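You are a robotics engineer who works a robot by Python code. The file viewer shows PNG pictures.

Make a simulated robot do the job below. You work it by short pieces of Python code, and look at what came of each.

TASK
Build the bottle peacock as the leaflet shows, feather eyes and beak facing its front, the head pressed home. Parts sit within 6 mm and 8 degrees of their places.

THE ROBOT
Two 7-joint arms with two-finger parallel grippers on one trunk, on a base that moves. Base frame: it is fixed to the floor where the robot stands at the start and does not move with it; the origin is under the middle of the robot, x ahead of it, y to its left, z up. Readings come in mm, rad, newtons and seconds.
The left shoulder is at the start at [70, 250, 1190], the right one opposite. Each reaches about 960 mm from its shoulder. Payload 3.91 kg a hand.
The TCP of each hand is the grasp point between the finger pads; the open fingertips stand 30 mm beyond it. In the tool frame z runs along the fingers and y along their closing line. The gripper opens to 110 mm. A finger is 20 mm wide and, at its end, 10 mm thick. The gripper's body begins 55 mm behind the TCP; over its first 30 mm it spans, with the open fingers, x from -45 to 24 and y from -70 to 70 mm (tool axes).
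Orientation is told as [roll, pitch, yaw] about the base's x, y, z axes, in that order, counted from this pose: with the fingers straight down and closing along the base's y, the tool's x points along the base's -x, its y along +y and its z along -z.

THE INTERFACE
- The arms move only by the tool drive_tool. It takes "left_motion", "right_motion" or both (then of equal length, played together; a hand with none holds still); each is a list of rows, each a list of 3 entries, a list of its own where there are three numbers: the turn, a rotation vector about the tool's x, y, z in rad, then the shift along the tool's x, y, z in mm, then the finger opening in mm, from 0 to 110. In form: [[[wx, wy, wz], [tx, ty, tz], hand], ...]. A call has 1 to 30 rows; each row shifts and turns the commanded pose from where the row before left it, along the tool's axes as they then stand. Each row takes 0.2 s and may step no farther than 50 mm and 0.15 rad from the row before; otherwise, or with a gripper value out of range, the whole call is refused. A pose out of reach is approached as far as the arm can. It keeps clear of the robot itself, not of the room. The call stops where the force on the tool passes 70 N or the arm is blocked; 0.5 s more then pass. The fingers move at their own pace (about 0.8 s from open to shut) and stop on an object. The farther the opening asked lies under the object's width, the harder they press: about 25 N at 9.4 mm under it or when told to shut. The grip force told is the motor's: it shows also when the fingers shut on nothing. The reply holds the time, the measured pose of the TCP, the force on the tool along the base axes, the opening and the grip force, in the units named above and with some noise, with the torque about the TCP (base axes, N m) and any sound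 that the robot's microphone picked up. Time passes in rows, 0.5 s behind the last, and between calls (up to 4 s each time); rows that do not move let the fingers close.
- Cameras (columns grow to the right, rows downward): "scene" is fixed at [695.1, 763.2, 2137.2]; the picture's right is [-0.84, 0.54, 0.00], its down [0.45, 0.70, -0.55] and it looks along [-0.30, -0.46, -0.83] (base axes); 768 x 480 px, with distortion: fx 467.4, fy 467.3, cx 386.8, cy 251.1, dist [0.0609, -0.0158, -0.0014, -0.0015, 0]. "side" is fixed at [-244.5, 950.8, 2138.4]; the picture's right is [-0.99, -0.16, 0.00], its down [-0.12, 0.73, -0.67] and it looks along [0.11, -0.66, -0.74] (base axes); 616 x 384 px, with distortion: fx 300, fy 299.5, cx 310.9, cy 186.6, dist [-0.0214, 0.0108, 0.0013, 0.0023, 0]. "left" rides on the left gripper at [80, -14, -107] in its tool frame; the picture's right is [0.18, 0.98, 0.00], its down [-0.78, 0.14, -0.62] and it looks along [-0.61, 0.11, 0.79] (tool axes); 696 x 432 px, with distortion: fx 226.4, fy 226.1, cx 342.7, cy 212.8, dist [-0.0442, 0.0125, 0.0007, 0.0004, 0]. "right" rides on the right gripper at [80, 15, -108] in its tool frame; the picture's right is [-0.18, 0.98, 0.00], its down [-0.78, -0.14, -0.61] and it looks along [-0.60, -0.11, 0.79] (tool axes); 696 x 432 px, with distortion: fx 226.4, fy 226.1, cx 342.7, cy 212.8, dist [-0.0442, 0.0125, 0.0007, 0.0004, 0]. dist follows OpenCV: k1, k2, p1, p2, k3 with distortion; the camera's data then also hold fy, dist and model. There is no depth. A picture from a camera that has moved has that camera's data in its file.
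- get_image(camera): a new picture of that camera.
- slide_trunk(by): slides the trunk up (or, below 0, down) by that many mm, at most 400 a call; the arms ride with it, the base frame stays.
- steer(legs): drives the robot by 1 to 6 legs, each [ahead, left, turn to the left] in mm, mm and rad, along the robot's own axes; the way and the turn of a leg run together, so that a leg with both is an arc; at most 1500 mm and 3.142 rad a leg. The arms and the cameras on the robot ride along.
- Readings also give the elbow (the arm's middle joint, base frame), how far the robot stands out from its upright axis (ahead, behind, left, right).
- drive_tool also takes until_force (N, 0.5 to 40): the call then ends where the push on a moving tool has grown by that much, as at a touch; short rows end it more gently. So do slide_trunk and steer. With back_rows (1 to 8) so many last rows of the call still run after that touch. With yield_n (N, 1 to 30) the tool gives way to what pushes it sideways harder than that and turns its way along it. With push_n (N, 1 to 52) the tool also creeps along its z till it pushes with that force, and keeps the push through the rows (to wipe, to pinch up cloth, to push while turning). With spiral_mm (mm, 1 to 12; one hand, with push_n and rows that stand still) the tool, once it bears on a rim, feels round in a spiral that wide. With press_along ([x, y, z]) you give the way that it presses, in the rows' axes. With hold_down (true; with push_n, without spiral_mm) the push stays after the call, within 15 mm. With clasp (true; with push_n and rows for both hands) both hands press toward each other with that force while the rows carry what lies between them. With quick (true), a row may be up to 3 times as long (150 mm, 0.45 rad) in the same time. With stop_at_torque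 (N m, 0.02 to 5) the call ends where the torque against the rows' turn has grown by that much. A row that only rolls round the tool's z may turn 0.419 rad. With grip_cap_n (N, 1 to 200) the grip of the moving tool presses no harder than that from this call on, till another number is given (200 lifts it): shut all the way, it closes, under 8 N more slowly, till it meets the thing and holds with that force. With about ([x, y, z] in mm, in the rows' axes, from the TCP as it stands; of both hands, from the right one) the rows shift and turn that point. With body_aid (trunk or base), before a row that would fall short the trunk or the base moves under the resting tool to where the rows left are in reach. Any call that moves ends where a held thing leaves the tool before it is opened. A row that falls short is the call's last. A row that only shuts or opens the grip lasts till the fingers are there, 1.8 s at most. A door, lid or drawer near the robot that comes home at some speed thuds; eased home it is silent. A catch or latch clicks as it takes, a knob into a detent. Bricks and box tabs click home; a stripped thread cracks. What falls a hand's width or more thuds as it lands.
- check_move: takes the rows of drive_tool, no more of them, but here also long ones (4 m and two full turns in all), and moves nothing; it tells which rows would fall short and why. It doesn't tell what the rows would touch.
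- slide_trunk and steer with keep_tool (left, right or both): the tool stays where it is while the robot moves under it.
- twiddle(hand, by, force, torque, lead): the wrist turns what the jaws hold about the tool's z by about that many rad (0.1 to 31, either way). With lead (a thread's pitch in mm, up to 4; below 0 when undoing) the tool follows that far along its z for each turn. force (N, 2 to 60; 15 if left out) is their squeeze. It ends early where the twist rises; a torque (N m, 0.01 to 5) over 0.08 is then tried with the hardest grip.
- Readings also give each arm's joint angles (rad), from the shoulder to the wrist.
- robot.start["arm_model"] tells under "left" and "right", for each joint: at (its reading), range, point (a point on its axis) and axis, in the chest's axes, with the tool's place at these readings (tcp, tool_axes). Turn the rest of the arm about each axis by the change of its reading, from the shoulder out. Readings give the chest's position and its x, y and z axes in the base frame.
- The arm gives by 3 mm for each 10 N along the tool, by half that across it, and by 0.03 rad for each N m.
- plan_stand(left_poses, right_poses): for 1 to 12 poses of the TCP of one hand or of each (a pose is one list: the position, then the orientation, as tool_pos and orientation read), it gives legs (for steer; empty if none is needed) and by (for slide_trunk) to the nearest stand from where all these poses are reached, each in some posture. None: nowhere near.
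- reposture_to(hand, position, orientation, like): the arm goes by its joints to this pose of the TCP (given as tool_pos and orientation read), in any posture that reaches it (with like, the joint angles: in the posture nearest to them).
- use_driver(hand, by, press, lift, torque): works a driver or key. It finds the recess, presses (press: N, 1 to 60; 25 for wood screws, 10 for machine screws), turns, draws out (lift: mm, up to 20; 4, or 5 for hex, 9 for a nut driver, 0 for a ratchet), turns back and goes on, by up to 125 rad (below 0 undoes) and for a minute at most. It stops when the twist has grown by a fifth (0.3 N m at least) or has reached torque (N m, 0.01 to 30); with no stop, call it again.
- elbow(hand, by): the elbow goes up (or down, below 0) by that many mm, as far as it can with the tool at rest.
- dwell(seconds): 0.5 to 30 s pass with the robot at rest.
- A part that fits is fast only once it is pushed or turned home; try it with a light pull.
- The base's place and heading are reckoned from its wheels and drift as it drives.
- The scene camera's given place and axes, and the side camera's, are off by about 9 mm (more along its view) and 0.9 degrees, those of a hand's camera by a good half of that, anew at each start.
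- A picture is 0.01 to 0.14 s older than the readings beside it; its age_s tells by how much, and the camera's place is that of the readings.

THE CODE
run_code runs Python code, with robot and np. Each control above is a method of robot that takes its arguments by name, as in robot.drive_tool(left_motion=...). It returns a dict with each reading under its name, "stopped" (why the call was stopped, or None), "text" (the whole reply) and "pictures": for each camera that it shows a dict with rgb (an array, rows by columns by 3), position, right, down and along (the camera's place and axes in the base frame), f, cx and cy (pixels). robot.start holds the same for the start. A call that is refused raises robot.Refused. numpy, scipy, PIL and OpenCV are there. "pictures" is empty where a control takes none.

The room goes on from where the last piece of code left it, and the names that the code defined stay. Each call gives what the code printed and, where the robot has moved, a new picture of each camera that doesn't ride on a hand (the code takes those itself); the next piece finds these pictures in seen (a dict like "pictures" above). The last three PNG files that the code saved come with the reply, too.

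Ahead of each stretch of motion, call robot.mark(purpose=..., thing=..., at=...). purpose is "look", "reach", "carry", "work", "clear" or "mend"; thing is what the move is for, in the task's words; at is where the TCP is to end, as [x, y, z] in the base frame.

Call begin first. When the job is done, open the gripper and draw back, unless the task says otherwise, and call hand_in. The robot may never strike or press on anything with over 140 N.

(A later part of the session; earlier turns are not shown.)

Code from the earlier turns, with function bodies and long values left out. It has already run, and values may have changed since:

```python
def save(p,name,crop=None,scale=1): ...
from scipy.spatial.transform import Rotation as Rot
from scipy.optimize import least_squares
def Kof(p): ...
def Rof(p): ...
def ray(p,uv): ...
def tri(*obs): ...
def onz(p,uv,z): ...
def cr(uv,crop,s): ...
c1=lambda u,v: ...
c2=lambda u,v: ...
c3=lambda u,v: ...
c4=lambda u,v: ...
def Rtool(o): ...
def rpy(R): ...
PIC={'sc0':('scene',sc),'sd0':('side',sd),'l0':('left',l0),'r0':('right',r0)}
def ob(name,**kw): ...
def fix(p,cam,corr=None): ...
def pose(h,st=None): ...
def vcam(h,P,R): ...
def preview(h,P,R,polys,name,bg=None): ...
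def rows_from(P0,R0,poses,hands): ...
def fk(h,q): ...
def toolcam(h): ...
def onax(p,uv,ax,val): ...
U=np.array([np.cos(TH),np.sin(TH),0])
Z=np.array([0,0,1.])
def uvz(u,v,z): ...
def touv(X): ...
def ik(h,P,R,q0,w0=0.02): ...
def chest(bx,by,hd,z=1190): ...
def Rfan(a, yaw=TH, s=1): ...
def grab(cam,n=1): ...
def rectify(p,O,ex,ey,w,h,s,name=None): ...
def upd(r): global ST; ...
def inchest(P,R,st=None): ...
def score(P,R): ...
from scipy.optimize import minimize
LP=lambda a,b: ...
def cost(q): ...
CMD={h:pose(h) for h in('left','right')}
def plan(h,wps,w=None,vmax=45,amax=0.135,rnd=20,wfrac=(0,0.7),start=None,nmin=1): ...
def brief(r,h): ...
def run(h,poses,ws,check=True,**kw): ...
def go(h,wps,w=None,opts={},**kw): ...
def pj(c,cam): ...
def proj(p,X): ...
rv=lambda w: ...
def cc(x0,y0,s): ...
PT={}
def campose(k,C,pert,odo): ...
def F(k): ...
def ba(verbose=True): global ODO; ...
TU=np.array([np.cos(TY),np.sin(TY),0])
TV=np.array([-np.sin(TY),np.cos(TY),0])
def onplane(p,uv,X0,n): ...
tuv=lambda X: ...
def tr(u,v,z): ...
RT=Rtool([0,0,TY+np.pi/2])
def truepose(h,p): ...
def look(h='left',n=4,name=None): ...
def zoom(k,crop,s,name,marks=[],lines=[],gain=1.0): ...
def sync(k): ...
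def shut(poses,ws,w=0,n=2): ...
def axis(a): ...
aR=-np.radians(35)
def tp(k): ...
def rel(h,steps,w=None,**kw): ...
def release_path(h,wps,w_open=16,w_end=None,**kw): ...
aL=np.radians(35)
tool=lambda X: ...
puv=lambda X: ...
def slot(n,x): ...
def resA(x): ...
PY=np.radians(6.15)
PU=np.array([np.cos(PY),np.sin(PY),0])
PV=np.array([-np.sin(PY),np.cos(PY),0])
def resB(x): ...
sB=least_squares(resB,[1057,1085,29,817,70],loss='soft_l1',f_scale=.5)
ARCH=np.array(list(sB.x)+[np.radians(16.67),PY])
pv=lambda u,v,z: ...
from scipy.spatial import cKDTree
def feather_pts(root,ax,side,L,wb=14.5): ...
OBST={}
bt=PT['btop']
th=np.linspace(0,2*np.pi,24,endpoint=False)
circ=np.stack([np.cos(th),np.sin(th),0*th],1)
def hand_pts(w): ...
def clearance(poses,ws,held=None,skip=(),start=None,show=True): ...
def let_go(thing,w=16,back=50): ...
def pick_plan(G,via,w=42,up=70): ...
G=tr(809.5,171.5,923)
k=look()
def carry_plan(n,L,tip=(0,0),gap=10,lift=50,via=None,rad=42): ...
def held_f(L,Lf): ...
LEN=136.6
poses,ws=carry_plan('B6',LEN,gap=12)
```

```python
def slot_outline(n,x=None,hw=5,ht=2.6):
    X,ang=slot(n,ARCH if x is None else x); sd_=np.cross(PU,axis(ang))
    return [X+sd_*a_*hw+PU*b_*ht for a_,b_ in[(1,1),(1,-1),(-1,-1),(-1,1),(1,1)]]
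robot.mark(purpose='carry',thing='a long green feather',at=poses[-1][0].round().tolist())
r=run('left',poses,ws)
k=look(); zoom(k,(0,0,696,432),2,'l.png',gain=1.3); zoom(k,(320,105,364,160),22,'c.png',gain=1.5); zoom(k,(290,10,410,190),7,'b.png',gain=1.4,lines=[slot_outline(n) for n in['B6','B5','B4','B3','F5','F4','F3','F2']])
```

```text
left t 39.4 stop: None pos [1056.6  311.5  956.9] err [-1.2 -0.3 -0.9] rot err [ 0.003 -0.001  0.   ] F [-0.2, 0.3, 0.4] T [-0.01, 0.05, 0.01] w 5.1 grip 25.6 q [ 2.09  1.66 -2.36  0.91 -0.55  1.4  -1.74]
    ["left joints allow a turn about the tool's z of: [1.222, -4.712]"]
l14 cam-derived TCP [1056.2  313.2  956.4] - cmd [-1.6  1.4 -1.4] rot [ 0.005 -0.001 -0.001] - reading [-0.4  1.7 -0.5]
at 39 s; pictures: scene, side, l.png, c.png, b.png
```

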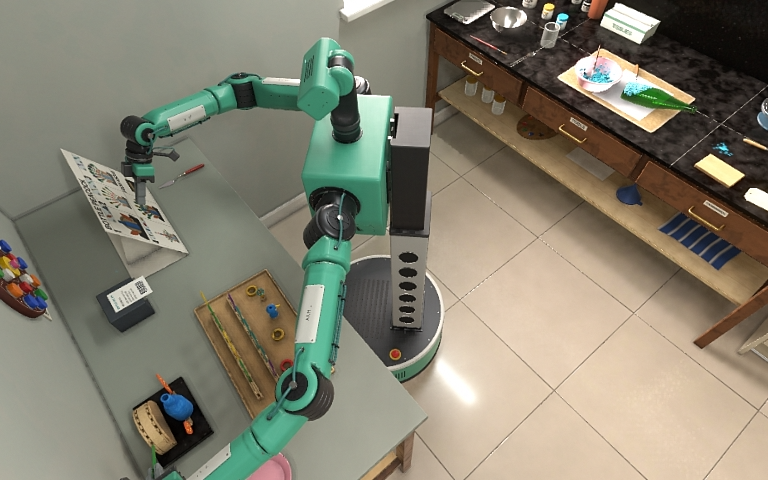

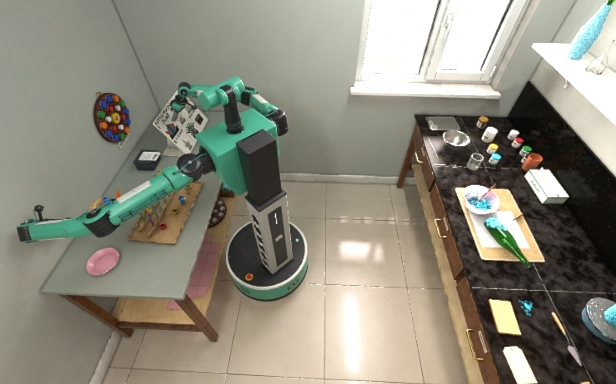

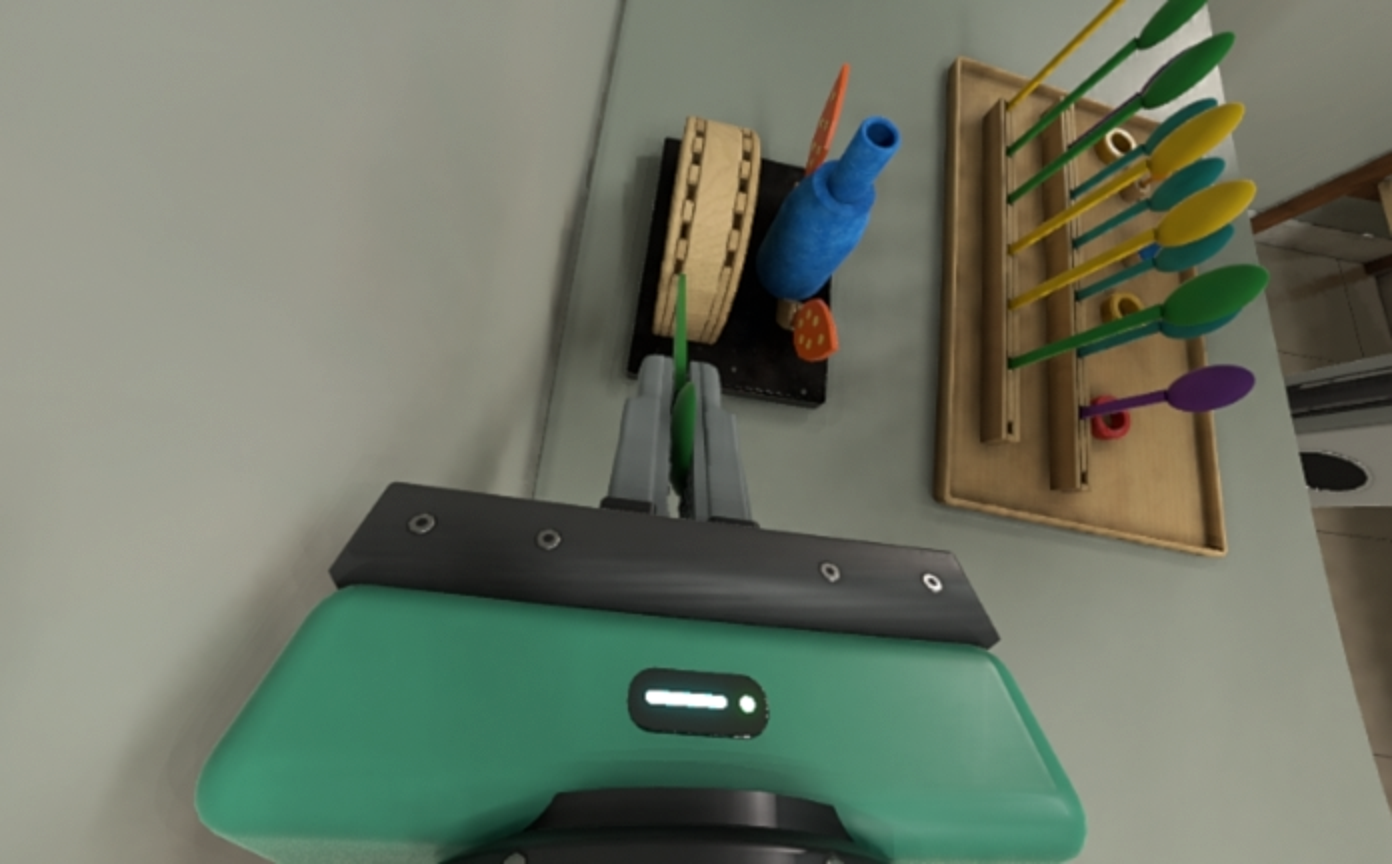

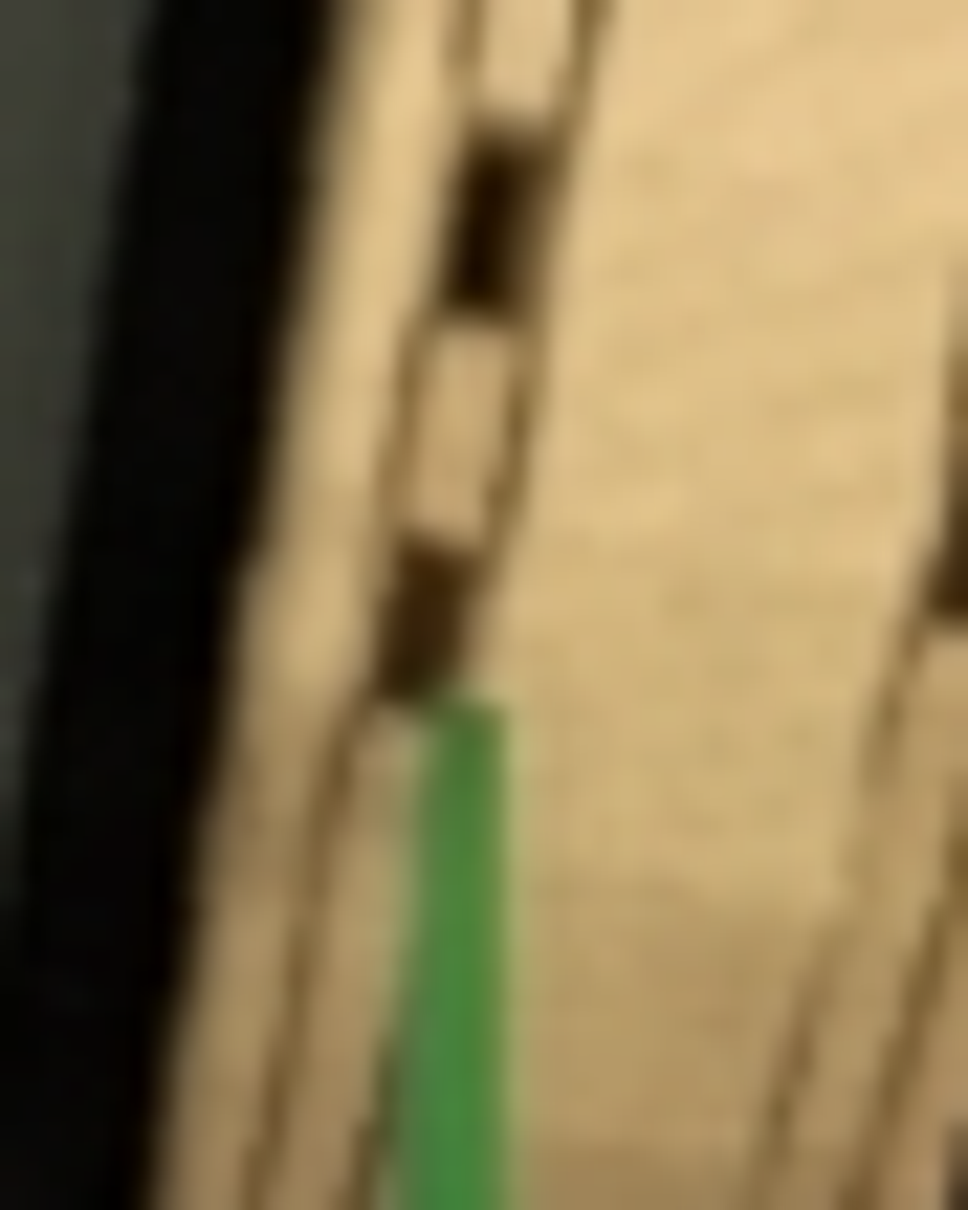

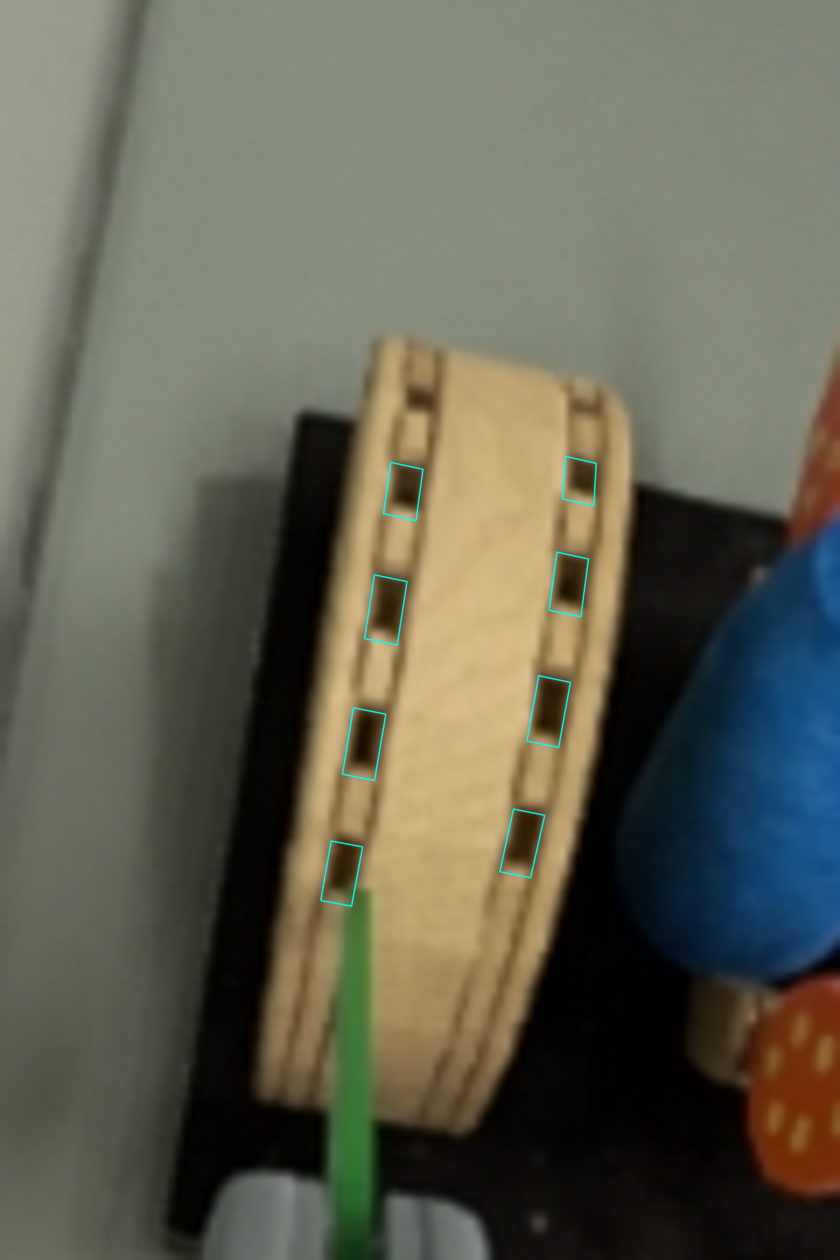

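```python
from scipy.ndimage import map_coordinates
def sample(img,uv): return map_coordinates(img,[uv[...,1],uv[...,0]],order=3,mode='nearest')
def fit_slots(k,names,verbose=True):
    # shift (du, side) of each slot that best centres the dark rectangle
    p=F(k); g=np.log(p['rgb'][...,0].astype(float)+8); out={}
    for n in names:
        X,ang=slot(n,ARCH); sd_=np.cross(PU,axis(ang))
        A,B=np.meshgrid(np.arange(-9,9.1,.5),np.arange(-6,6.1,.5))
        from scipy.special import erf
        T=(erf((A+4.4)/1.2)-erf((A-4.4)/1.2))*(erf((B+2.2)/1.2)-erf((B-2.2)/1.2)); T=T-T.mean(); T/=np.linalg.norm(T)
        def sc_(d):
            I=np.exp(sample(g,proj(p,X+(A+d[0])[...,None]*sd_+(B+d[1])[...,None]*PU))); I=I-I.mean(); return (I*T).sum()/np.linalg.norm(I)
        best=min(([a_,b_] for a_ in(-3,-1.5,0,1.5,3) for b_ in(-2,0,2)),key=sc_)
        m=minimize(sc_,best,method='Nelder-Mead',options=dict(xatol=.02,fatol=1e-4,initial_simplex=np.array(best)+[[0,0],[.7,0],[0,.7]])); out[n]=(X+m.x[0]*sd_+m.x[1]*PU,-m.fun,m.x)
    if verbose: print({n:(v[2].round(2).tolist(),round(v[1],2)) for n,v in out.items()})
    return out
def intool(k,X):
    P,R=tp(k); return R.T@(X-P)
def tip_at(k,uv,L):
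    P,R=tp(k); return R.T@(onplane(F(k),uv,P+R[:,2]*L,R[:,2])-P)
c=cc(320,105,22)
fs=fit_slots('l14',['B6','B5','B4','B3','F5','F4','F3'])
X,ang=slot('B6',ARCH)
print('slot model',intool('l14',X),'manual',intool('l14',onplane(F('l14'),c(427,622),X,axis(ang))),'edges',[intool('l14',onplane(F('l14'),c(*uv),X,axis(ang))) for uv in[(440,540),(410,705)]])
print('tip',[tip_at('l14',c(*uv),136.6) for uv in[(435,695),(505,703)]])
a=cc(300,100,11); print('in rack: slot near edge',intool('l13',onz(F('l13'),a(440,462),804)),'far',intool('l13',onz(F('l13'),a(400,572),804)))
```

```text
{'B6': ([1.54, -0.28], np.float64(0.73)), 'B5': ([0.98, -0.26], np.float64(0.91)), 'B4': ([1.31, -0.49], np.float64(0.89)), 'B3': ([1.36, -0.76], np.float64(0.9)), 'F5': ([1.18, -0.29], np.float64(0.9)), 'F4': ([1.09, -0.4], np.float64(0.91)), 'F3': ([0.93, -0.53], np.float64(0.9))}
slot model [  2.78   -1.434 148.861] manual [  4.689  -1.022 148.853] edges [array([  8.989,  -1.126, 148.833]), array([  0.215,  -1.113, 148.873])]
tip [array([  5.04 ,  -0.569, 136.6  ]), array([  5.297,   2.949, 136.6  ])]
in rack: slot near edge [  6.226  -0.372 116.412] far [ -5.076  -2.184 116.373]
at 39 s; pictures: none, as the robot has not moved
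```

```python
r=rel('left',[(2.2,-1.6,4.5),(1.0,-.65,4.8)])
k=look(); zoom(k,(320,105,364,160),22,'c.png',gain=1.5)
fs=fit_slots(k,['B5','B4','B3','F5','F4','F3']); d=np.mean([v[2] for v in fs.values()],0); print(intool(k,X+d[0]*np.cross(PU,axis(ang))+d[1]*PU))
```

```text
left t 40.1 stop: None pos [1058.1  302.8  954.6] err [-2.9 -0.1  0.3] rot err [ 0.003 -0.001 -0.002] F [-0.4, -0.3, -0.3] T [-0.02, 0.01, 0.0] w 5.1 grip 25.1 q [ 2.09  1.66 -2.37  0.93 -0.54  1.37 -1.74]
    ["left joints allow a turn about the tool's z of: [1.222, -4.712]"]
l15 cam-derived TCP [1059.   303.2  952.8] - cmd [-2.   0.3 -1.5] rot [ 0.003 -0.003 -0.003] - reading [ 0.9  0.4 -1.8]
{'B5': ([1.32, 0.54], np.float64(0.9)), 'B4': ([1.31, 0.34], np.float64(0.89)), 'B3': ([1.24, -0.01], np.float64(0.88)), 'F5': ([1.44, 0.71], np.float64(0.9)), 'F4': ([1.26, 0.59], np.float64(0.9)), 'F3': ([0.9, 0.5], np.float64(0.9))}
[ -0.057  -0.184 138.755]
at 40 s; pictures: scene, side, c.png
```

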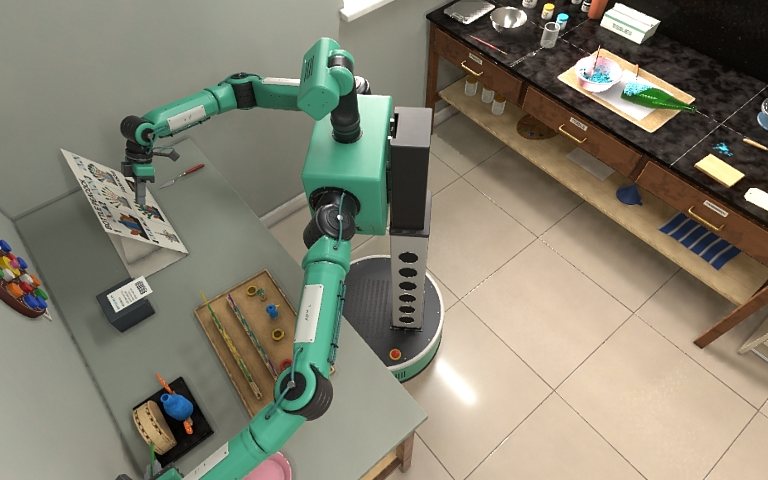

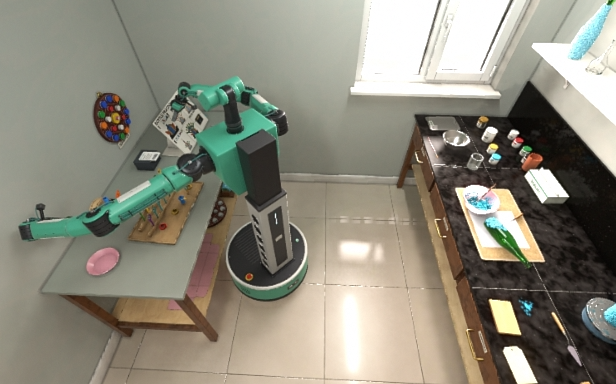

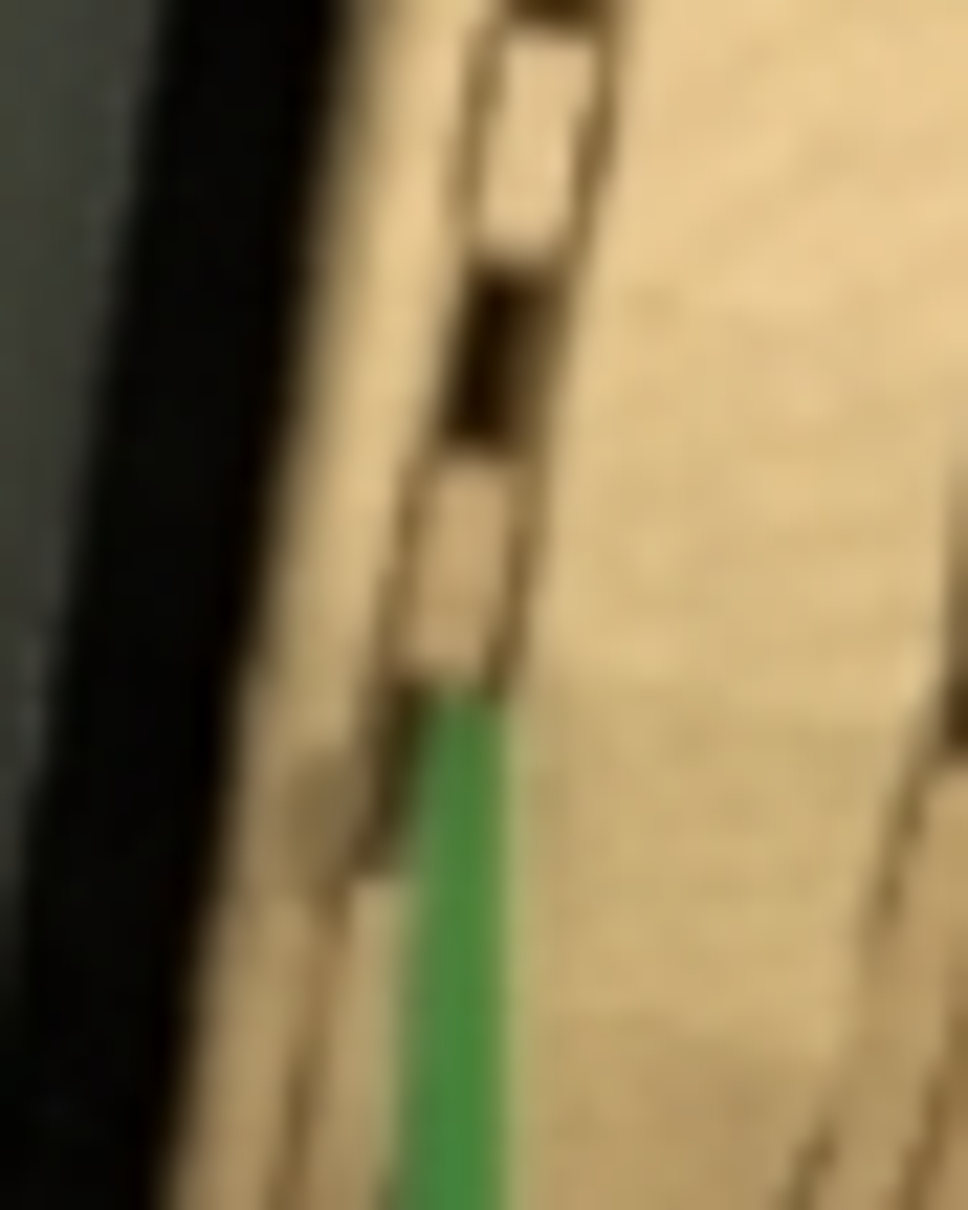

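```python
def insert(dx,dy,gap,depth=21,extra=9,f=4):
    Pstart,Rc=CMD['left'][0].copy(),CMD['left'][1].copy(); r0_=pose('left')[0]
    steps=[(dx,dy,max(0,gap-2))]+[(0,0,2)]*3; rem=depth-4-3; n=int(np.ceil(rem/4.5)); steps+=[(0,0,rem/n)]*n+[(0,0,2)]*int(np.ceil((3+extra)/2))
    r=rel('left',steps,until_force=f); k=look()
    Pm=(pose('left')[0]+PIC[k][1]['tool'][0])/2; print('went',(Rc.T@(Pm-Pstart)).round(1),'depth past gap',round((Rc.T@(Pm-Pstart))[2]-gap,1))
    if r['stopped']: CMD['left']=(Pstart+Rc@np.array([dx,dy,(Rc.T@(Pm-Pstart))[2]]),Rc)
    return r,k
r,k=insert(-1.0,-1.3,2.2,depth=20,extra=14)
zoom(k,(300,90,400,200),10,'c.png',gain=1.5)
```

```text
left t 43.7 stop: stopped in row 15 (left hand): the force on the tool changed by as much as was asked; the commanded pose now lies on the row's line, as far along as the tool got pos [1064.   280.4  932.7] err [-1.3  5.1  3.1] rot err [ 0.002  0.002 -0.002] F [-1.0, 0.9, 0.5] T [-0.05, 0.0, 0.02] w 5.1 grip 24.4 q [ 1.97  1.6  -2.4   0.94 -0.4   1.29 -1.8 ]
    ["left joints allow a turn about the tool's z of: [1.222, -4.712]", "stopped in row 15 (left hand): the force on the tool changed by as much as was asked; the commanded pose now lies on the row's line, as far along as the tool got"]
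l16 cam-derived TCP [1063.9  280.9  931.7] - cmd [-0.1  0.5 -1. ] rot [ 0.001 -0.     0.   ] - reading [-0.1  0.5 -1. ]
went [-2.5 -0.6 31.4] depth past gap 29.2
at 44 s; pictures: scene, side, c.png
```

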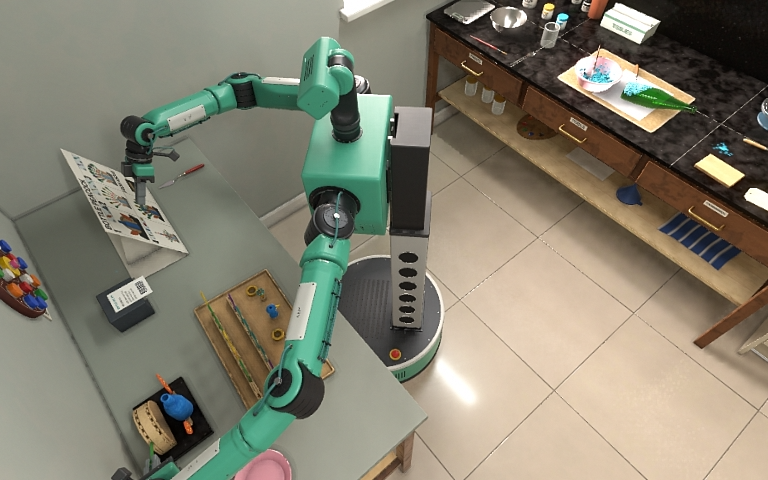

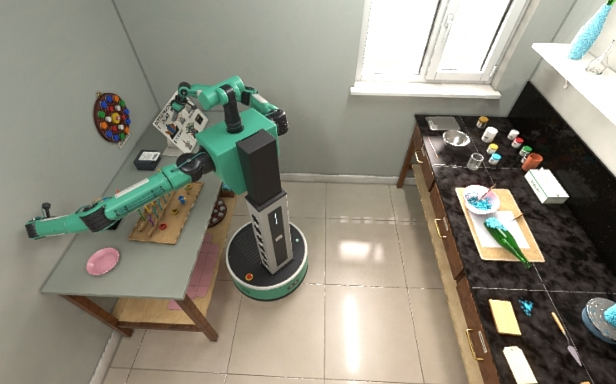

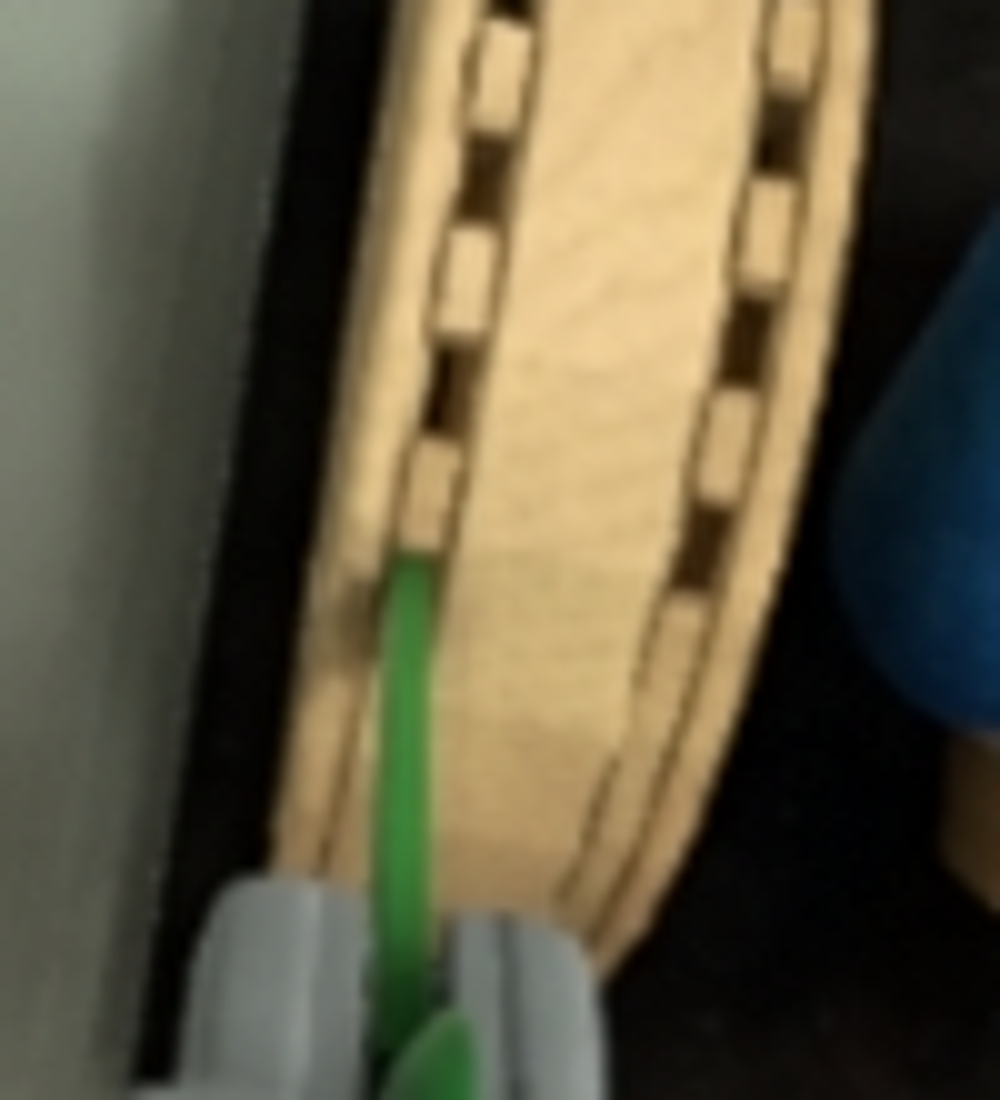

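```python
def placed(n):
    X,ang=slot(n,ARCH); OBST['p'+n]=feather_pts(X-axis(ang)*28.5,axis(ang),np.cross(PU,axis(ang)),160 if n[0]=='B' else 116)
def fetch(kidx,thing,row='B',via=None,z=None,w=42,du=0):
    G=tr(810.3+du,-141.3+52.1*kidx,z or 924) if row=='B' else tr(745+du,-167+52.1*kidx,z)
    P,R=CMD['left']; up=88 if row=='B' else 70
    if via is None:
        M=(P+G+Z*up)/2; M[2]=max(P[2],G[2]+up)+5
        via=[(M,Rot.from_matrix([R,RT]).mean().as_matrix())]
    poses,ws=pick_plan(G,via,w=w,up=up); res=clearance(poses,ws,skip=['r%s%d'%(row,kidx)])
    if any(v[0]<6 for v in res.values()): raise RuntimeError('too close')
    robot.mark(purpose='reach',thing=thing,at=G.round().tolist())
    r=run('left',*shut(poses,ws,n=3)); OBST.pop('r%s%d'%(row,kidx)); k=look()
    zz=(pose('left')[0][2]+PIC[k][1]['tool'][0][2])/2; print('grasp z',zz); return k,zz
r=let_go('a long green feather',w=18,back=62); placed('B6')
k=look(); zoom(k,(280,90,420,230),7,'a.png',gain=1.4)
k,zz=fetch(4,'a long yellow feather')
zoom(k,(0,0,696,432),2,'l.png',gain=1.3); zoom(k,(300,100,380,200),9,'c.png',gain=1.6)
```

```text
left t 45.6 stop: None pos [1056.9  328.   971.5] err [-2.8  1.  -1.7] rot err [-0.005 -0.006 -0.002] F [0.3, 0.4, 0.3] T [-0.02, -0.01, 0.01] w 17.7 grip 0.1 q [ 1.96  1.65 -2.24  0.86 -0.52  1.44 -1.77]
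    ["left joints allow a turn about the tool's z of: [1.222, -4.712]"]
l17 cam-derived TCP [1057.3  328.2  972.9] - cmd [-2.4  1.3 -0.3] rot [-0.004 -0.005 -0.002] - reading [0.4 0.2 1.4]
clear {('hand', 'pB6'): (3.8, 1), ('hand', 'wall'): (21.8, 0)}
Traceback (most recent call last):
  File "code50", line 17, in <module>
    k,zz=fetch(4,'a long yellow feather')
         ~~~~~^^^^^^^^^^^^^^^^^^^^^^^^^^^
  File "code50", line 11, in fetch
    if any(v[0]<6 for v in res.values()): raise RuntimeError('too close')
                                          ^^^^^^^^^^^^^^^^^^^^^^^^^^^^^^^
RuntimeError: too close
at 46 s; pictures: scene, side, a.png
```

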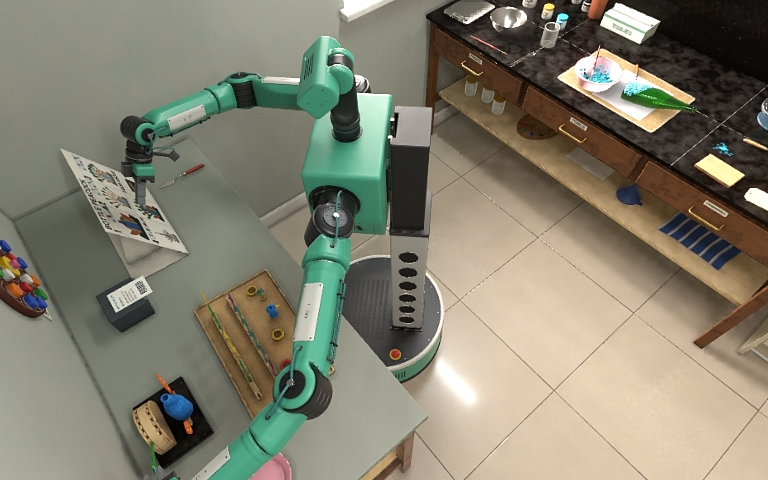

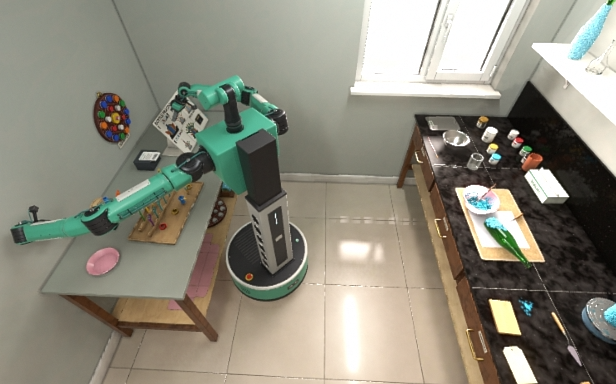

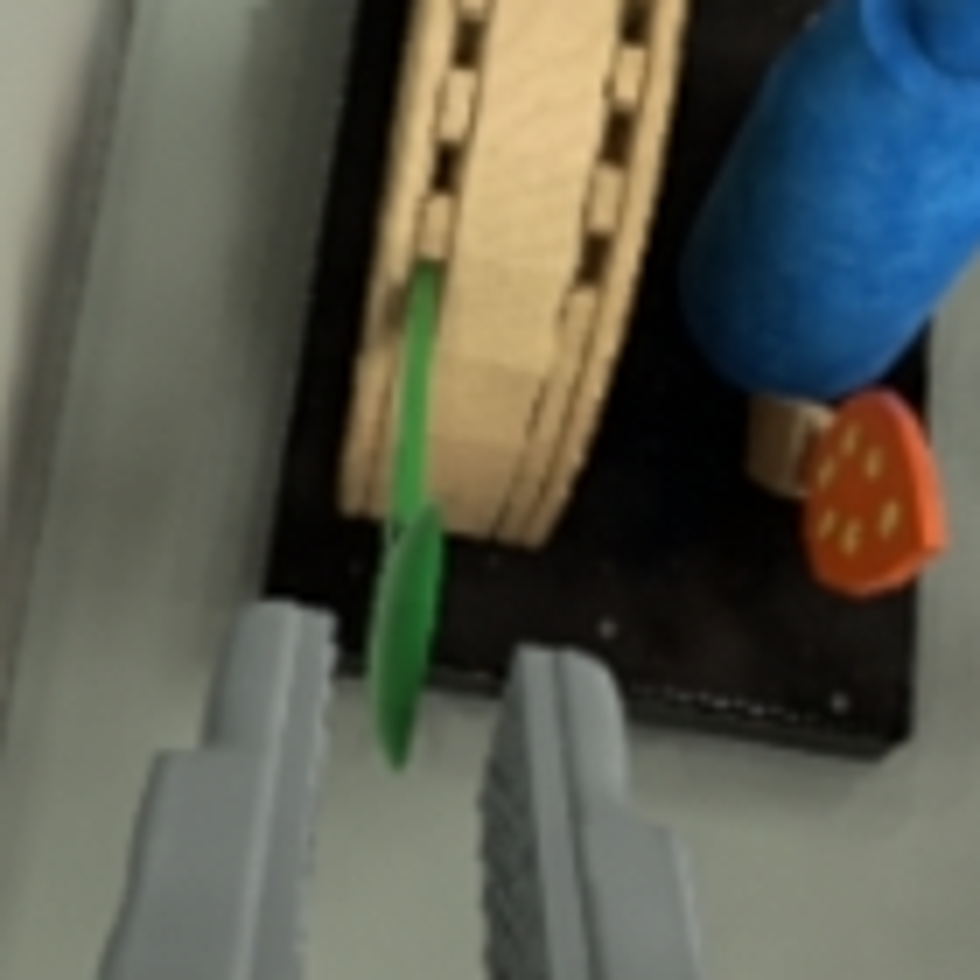

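```python
def fetch(kidx,thing,row='B',via=None,z=None,w=42,du=0):
    G=tr(810.3+du,-141.3+52.1*kidx,z or 924) if row=='B' else tr(745+du,-167+52.1*kidx,z)
    P,R=CMD['left']; up=88 if row=='B' else 70
    if via is None:
        A=P-R[:,2]*14-PU*60
        M=(A+G+Z*up)/2; M[2]=max((A[2]+G[2]+up)/2+8,1003)
        via=[(A,R),(M,Rot.from_matrix([R,RT]).mean().as_matrix())]
    poses,ws=pick_plan(G,via,w=w,up=up); res=clearance(poses,ws,skip=['r%s%d'%(row,kidx)])
    if any(v[0]<6 for v in res.values()): raise RuntimeError('too close')
    robot.mark(purpose='reach',thing=thing,at=G.round().tolist())
    r=run('left',*shut(poses,ws,n=3)); OBST.pop('r%s%d'%(row,kidx)); k=look()
    zz=(pose('left')[0][2]+PIC[k][1]['tool'][0][2])/2; print('grasp z',zz); return k,zz
k,zz=fetch(4,'a long yellow feather')
zoom(k,(0,0,696,432),2,'l.png',gain=1.3); zoom(k,(300,100,380,200),9,'c.png',gain=1.6)
```

```text
clear {('hand', 'pB6'): (12.7, 0)}
left t 50.0 stop: None pos [803.8 110.  925. ] err [-2.1  2.   1. ] rot err [-0.005 -0.001 -0.001] F [0.6, -0.2, 0.1] T [-0.01, -0.04, 0.04] w 5.1 grip 25.2 q [ 1.47  1.78 -1.71  2.26 -1.71  1.37 -0.36]
    ["left joints allow a turn about the tool's z of: [2.618, -3.316]"]
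l18 cam-derived TCP [802.2 109.6 925.4] - cmd [-3.7  1.6  1.4] rot [-0.005 -0.002  0.001] - reading [-1.6 -0.4  0.4]
grasp z 925.197192606111
at 50 s; pictures: scene, side, l.png, c.png
```

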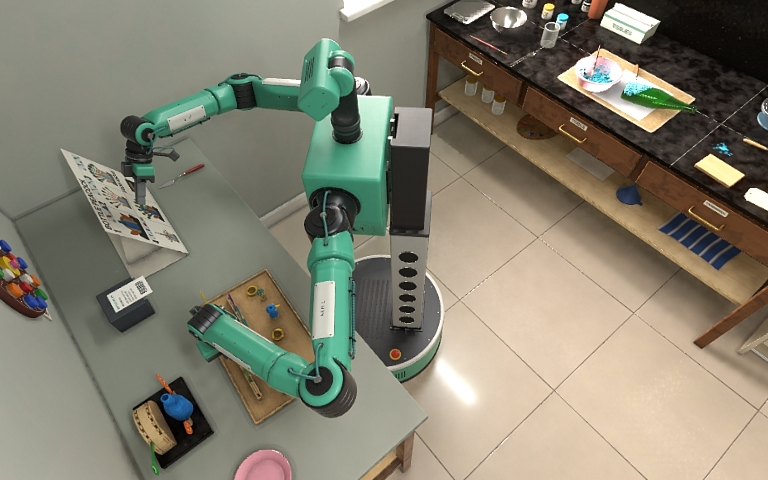

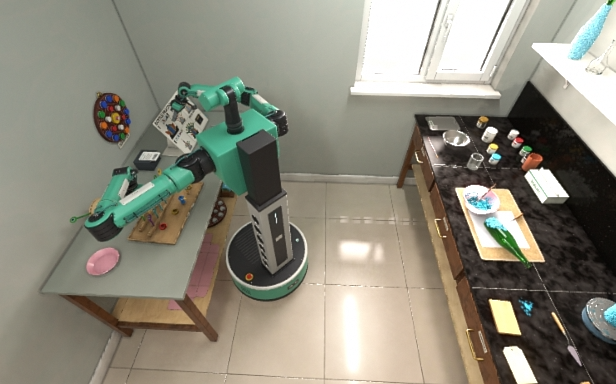

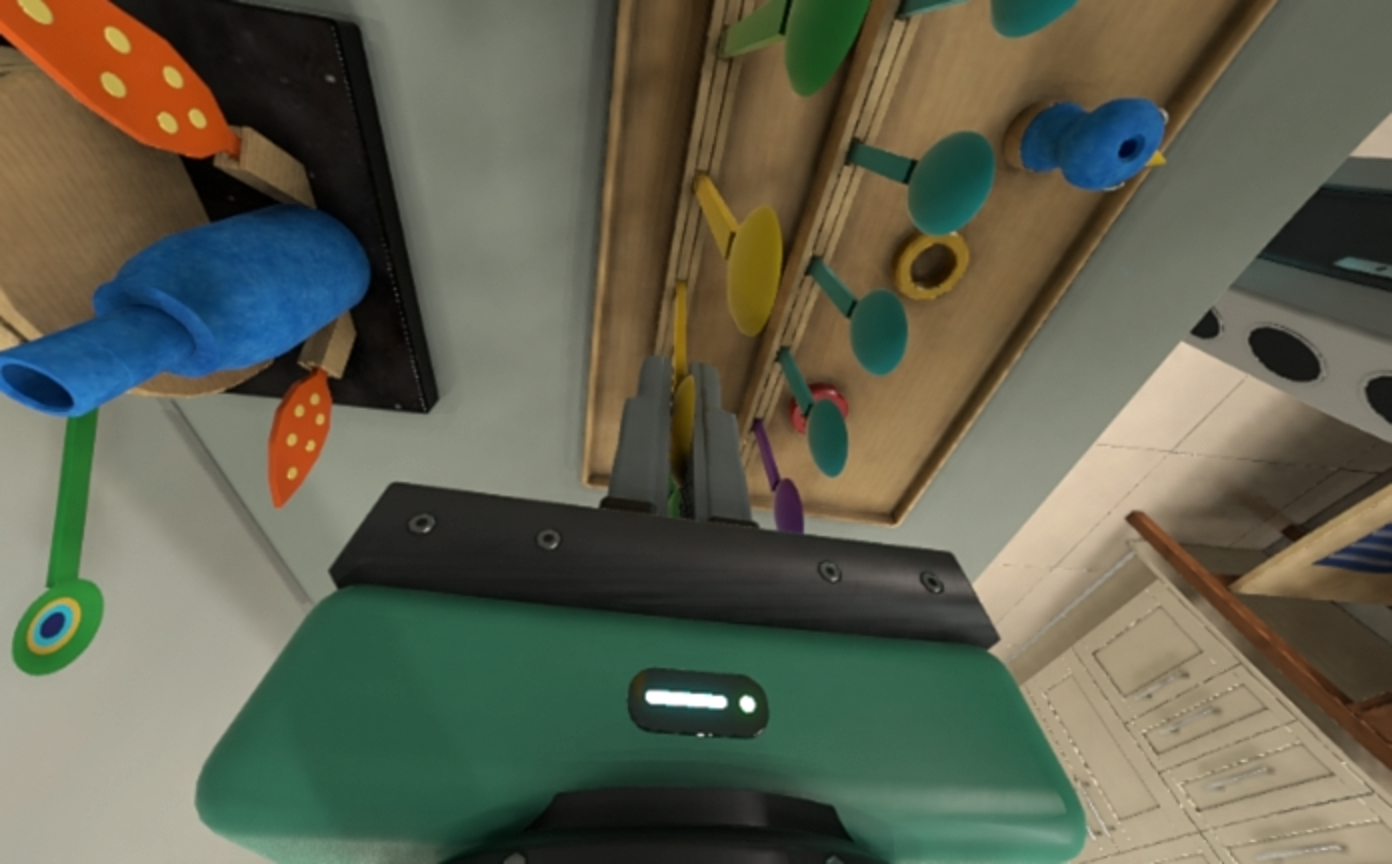

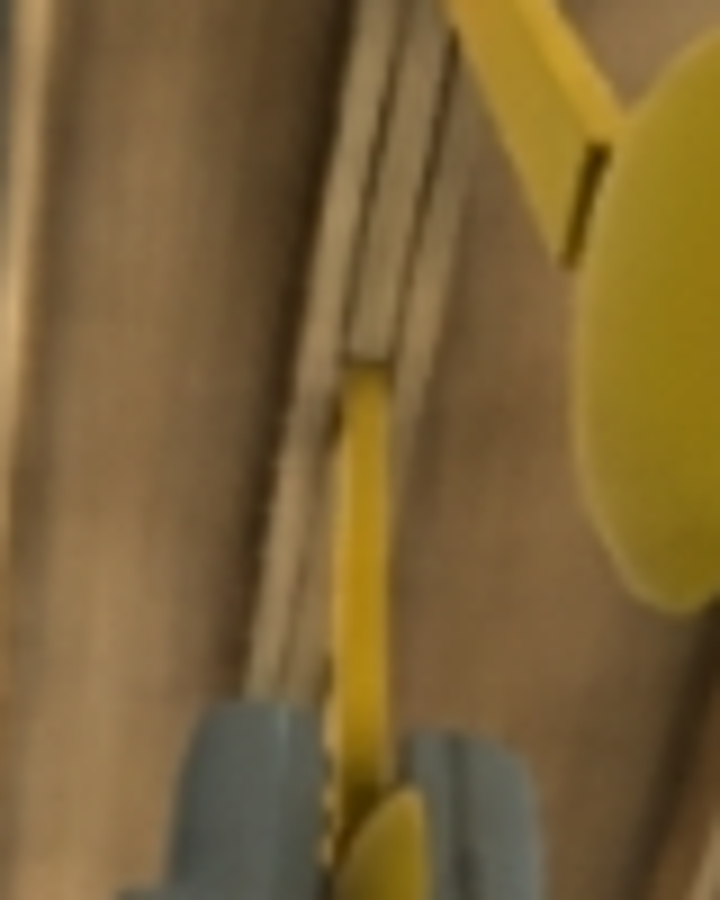

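```python
def soft_sync(k,g=.6):
    h=PIC[k][0]; Pm=(pose(h)[0]+PIC[k][1]['tool'][0])/2; P,R=CMD[h]
    w=(Rot.from_matrix(pose(h)[1]@R.T).as_rotvec()+Rot.from_matrix(PIC[k][1]['tool'][1]@R.T).as_rotvec())/2
    CMD[h]=(P+g*(Pm-P),rv(w*g*.6)@R)
def find_tip(k,L):
    # stem end from colour: chroma likeness to the stem's own colour
    p=F(k); P,R=tp(k); im=p['rgb'].astype(float); T=lambda x,y,z:P+np.stack(np.broadcast_arrays(x,y,z),-1)@R.T
    S=lambda X:np.stack([sample(im[...,i],proj(p,X)) for i in range(3)],-1)
    ys=np.arange(-8,8.01,.2); ch=lambda c:c/(c.sum(-1,keepdims=True)+30)
    wood=np.array([.42,.345,.215]); 
    prof=S(T(4.,ys[None],np.arange(L-45,L-25,2.)[:,None])).mean(0); dd=np.linalg.norm(ch(prof)-wood,axis=1)*(prof.sum(1)>100); j=np.argmax(dd*(np.abs(ys)<4.5)); col=prof[j]
    n_=np.cross(wood,[1,1,1.]); n_=col/np.linalg.norm(col); w_=wood/np.linalg.norm(wood); n_=n_-w_*(n_@w_); n_/=n_@col
    xs=np.arange(-8,14,.2); M=S(T(xs[:,None],ys[None],L))@n_
    return xs,ys,M
def report(k,n,L,others,name='c.png'):
    X,ang=slot(n,ARCH); sd_=np.cross(PU,axis(ang)); fs=fit_slots(k,others); gd=[v[2] for v in fs.values() if v[1]>.8]; d=np.mean(gd,0) if gd else np.zeros(2)
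    S_=intool(k,X+d[0]*sd_+d[1]*PU); xs,ys,M=find_tip(k,L)
    row=M[(xs>-3)&(xs<0)].mean(0); j=np.argmax(row); line=M[:,max(0,j-4):j+5].max(1); top=line[(xs>-4)&(xs<0)].mean(); i=np.where((xs>-2)&(line<top*.5))[0]; i=i[0] if len(i) else len(xs)-1
    row=M[max(0,i-14):max(1,i-6)].mean(0); m=np.clip(row-.3*row.max(),0,None); yc=(m*ys).sum()/m.sum(); tipx=xs[i]-4
    print('slot in tool',S_.round(2),'tip',round(tipx,2),round(yc,2),L,'=> dx %.2f dy %.2f gap %.1f'%(S_[0]-tipx,S_[1]-yc,S_[2]-L))
    P,R=tp(k); uv=proj(F(k),P+R@[4,0,L]); x0,y0=int(uv[0])-22,int(uv[1])-30
    zoom(k,(x0,y0,x0+44,y0+48),20,name,gain=1.4,lines=[[q+d[0]*sd_+d[1]*PU for q in slot_outline(n)],[P+R@[tipx+4,yc+y,L] for y in(-1.7,1.7)]])
    return S_[0]-tipx,S_[1]-yc,S_[2]-L
print('test on the last one:'); report('l15','B6',136.6,['B5','B4','F5','F4'],'t.png')
def carry(n,L,thing,tip=(1,1),gap=7,**kw):
    poses,ws=carry_plan(n,L,tip=tip,gap=gap,**kw); res=clearance(poses,ws,held_f(L,160 if n[0]=='B' else 116))
    if any(v[0]<5 and kk not in[('held','racks'),('held','arch')] for kk,v in res.items()): raise RuntimeError('too close')
    robot.mark(purpose='carry',thing=thing,at=poses[-1][0].round().tolist()); r=run('left',poses,ws); return look()
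soft_sync(k); LEN=zz-784
k=carry('B5',LEN,'a long yellow feather')
dx,dy,gap=report(k,'B5',LEN,['B4','B3','F5','F4','F3'])
```

```text
test on the last one:
{'B5': ([1.32, 0.54], np.float64(0.9)), 'B4': ([1.31, 0.34], np.float64(0.89)), 'F5': ([1.44, 0.71], np.float64(0.9)), 'F4': ([1.26, 0.59], np.float64(0.9))}
slot in tool [  0.03  -0.29 138.75] tip 0.8 1.77 136.6 => dx -0.77 dy -2.05 gap 2.2
clear {('hand', 'wall'): (21.3, 11), ('held', 'arch'): (6.8, 11), ('held', 'racks'): (1.6, 0), ('held', 'pB6'): (21.2, 11)}
left t 52.8 stop: None pos [1063.1  263.6  997.4] err [-0.7 -1.8 -1.7] rot err [-0.003 -0.    -0.001] F [0.4, -0.5, -1.2] T [0.0, -0.01, 0.02] w 5.1 grip 25.0 q [ 1.66  1.65 -1.73  1.15 -0.97  1.36 -1.39]
    ["left joints allow a turn about the tool's z of: [1.571, -4.363]"]
l19 cam-derived TCP [1062.1  263.9  996.8] - cmd [-1.7 -1.5 -2.3] rot [-0.003 -0.001 -0.002] - reading [-1.   0.3 -0.6]
{'B4': ([1.33, -0.56], np.float64(0.9)), 'B3': ([1.28, -0.9], np.float64(0.9)), 'F5': ([1.85, -0.26], np.float64(0.91)), 'F4': ([1.32, -0.7], np.float64(0.89)), 'F3': ([1.05, -0.77], np.float64(0.92))}
slot in tool [  2.13  -0.23 145.58] tip 0.8 0.8 141.197192606111 => dx 1.33 dy -1.03 gap 4.4
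at 53 s; pictures: scene, side, t.png, c.png
```

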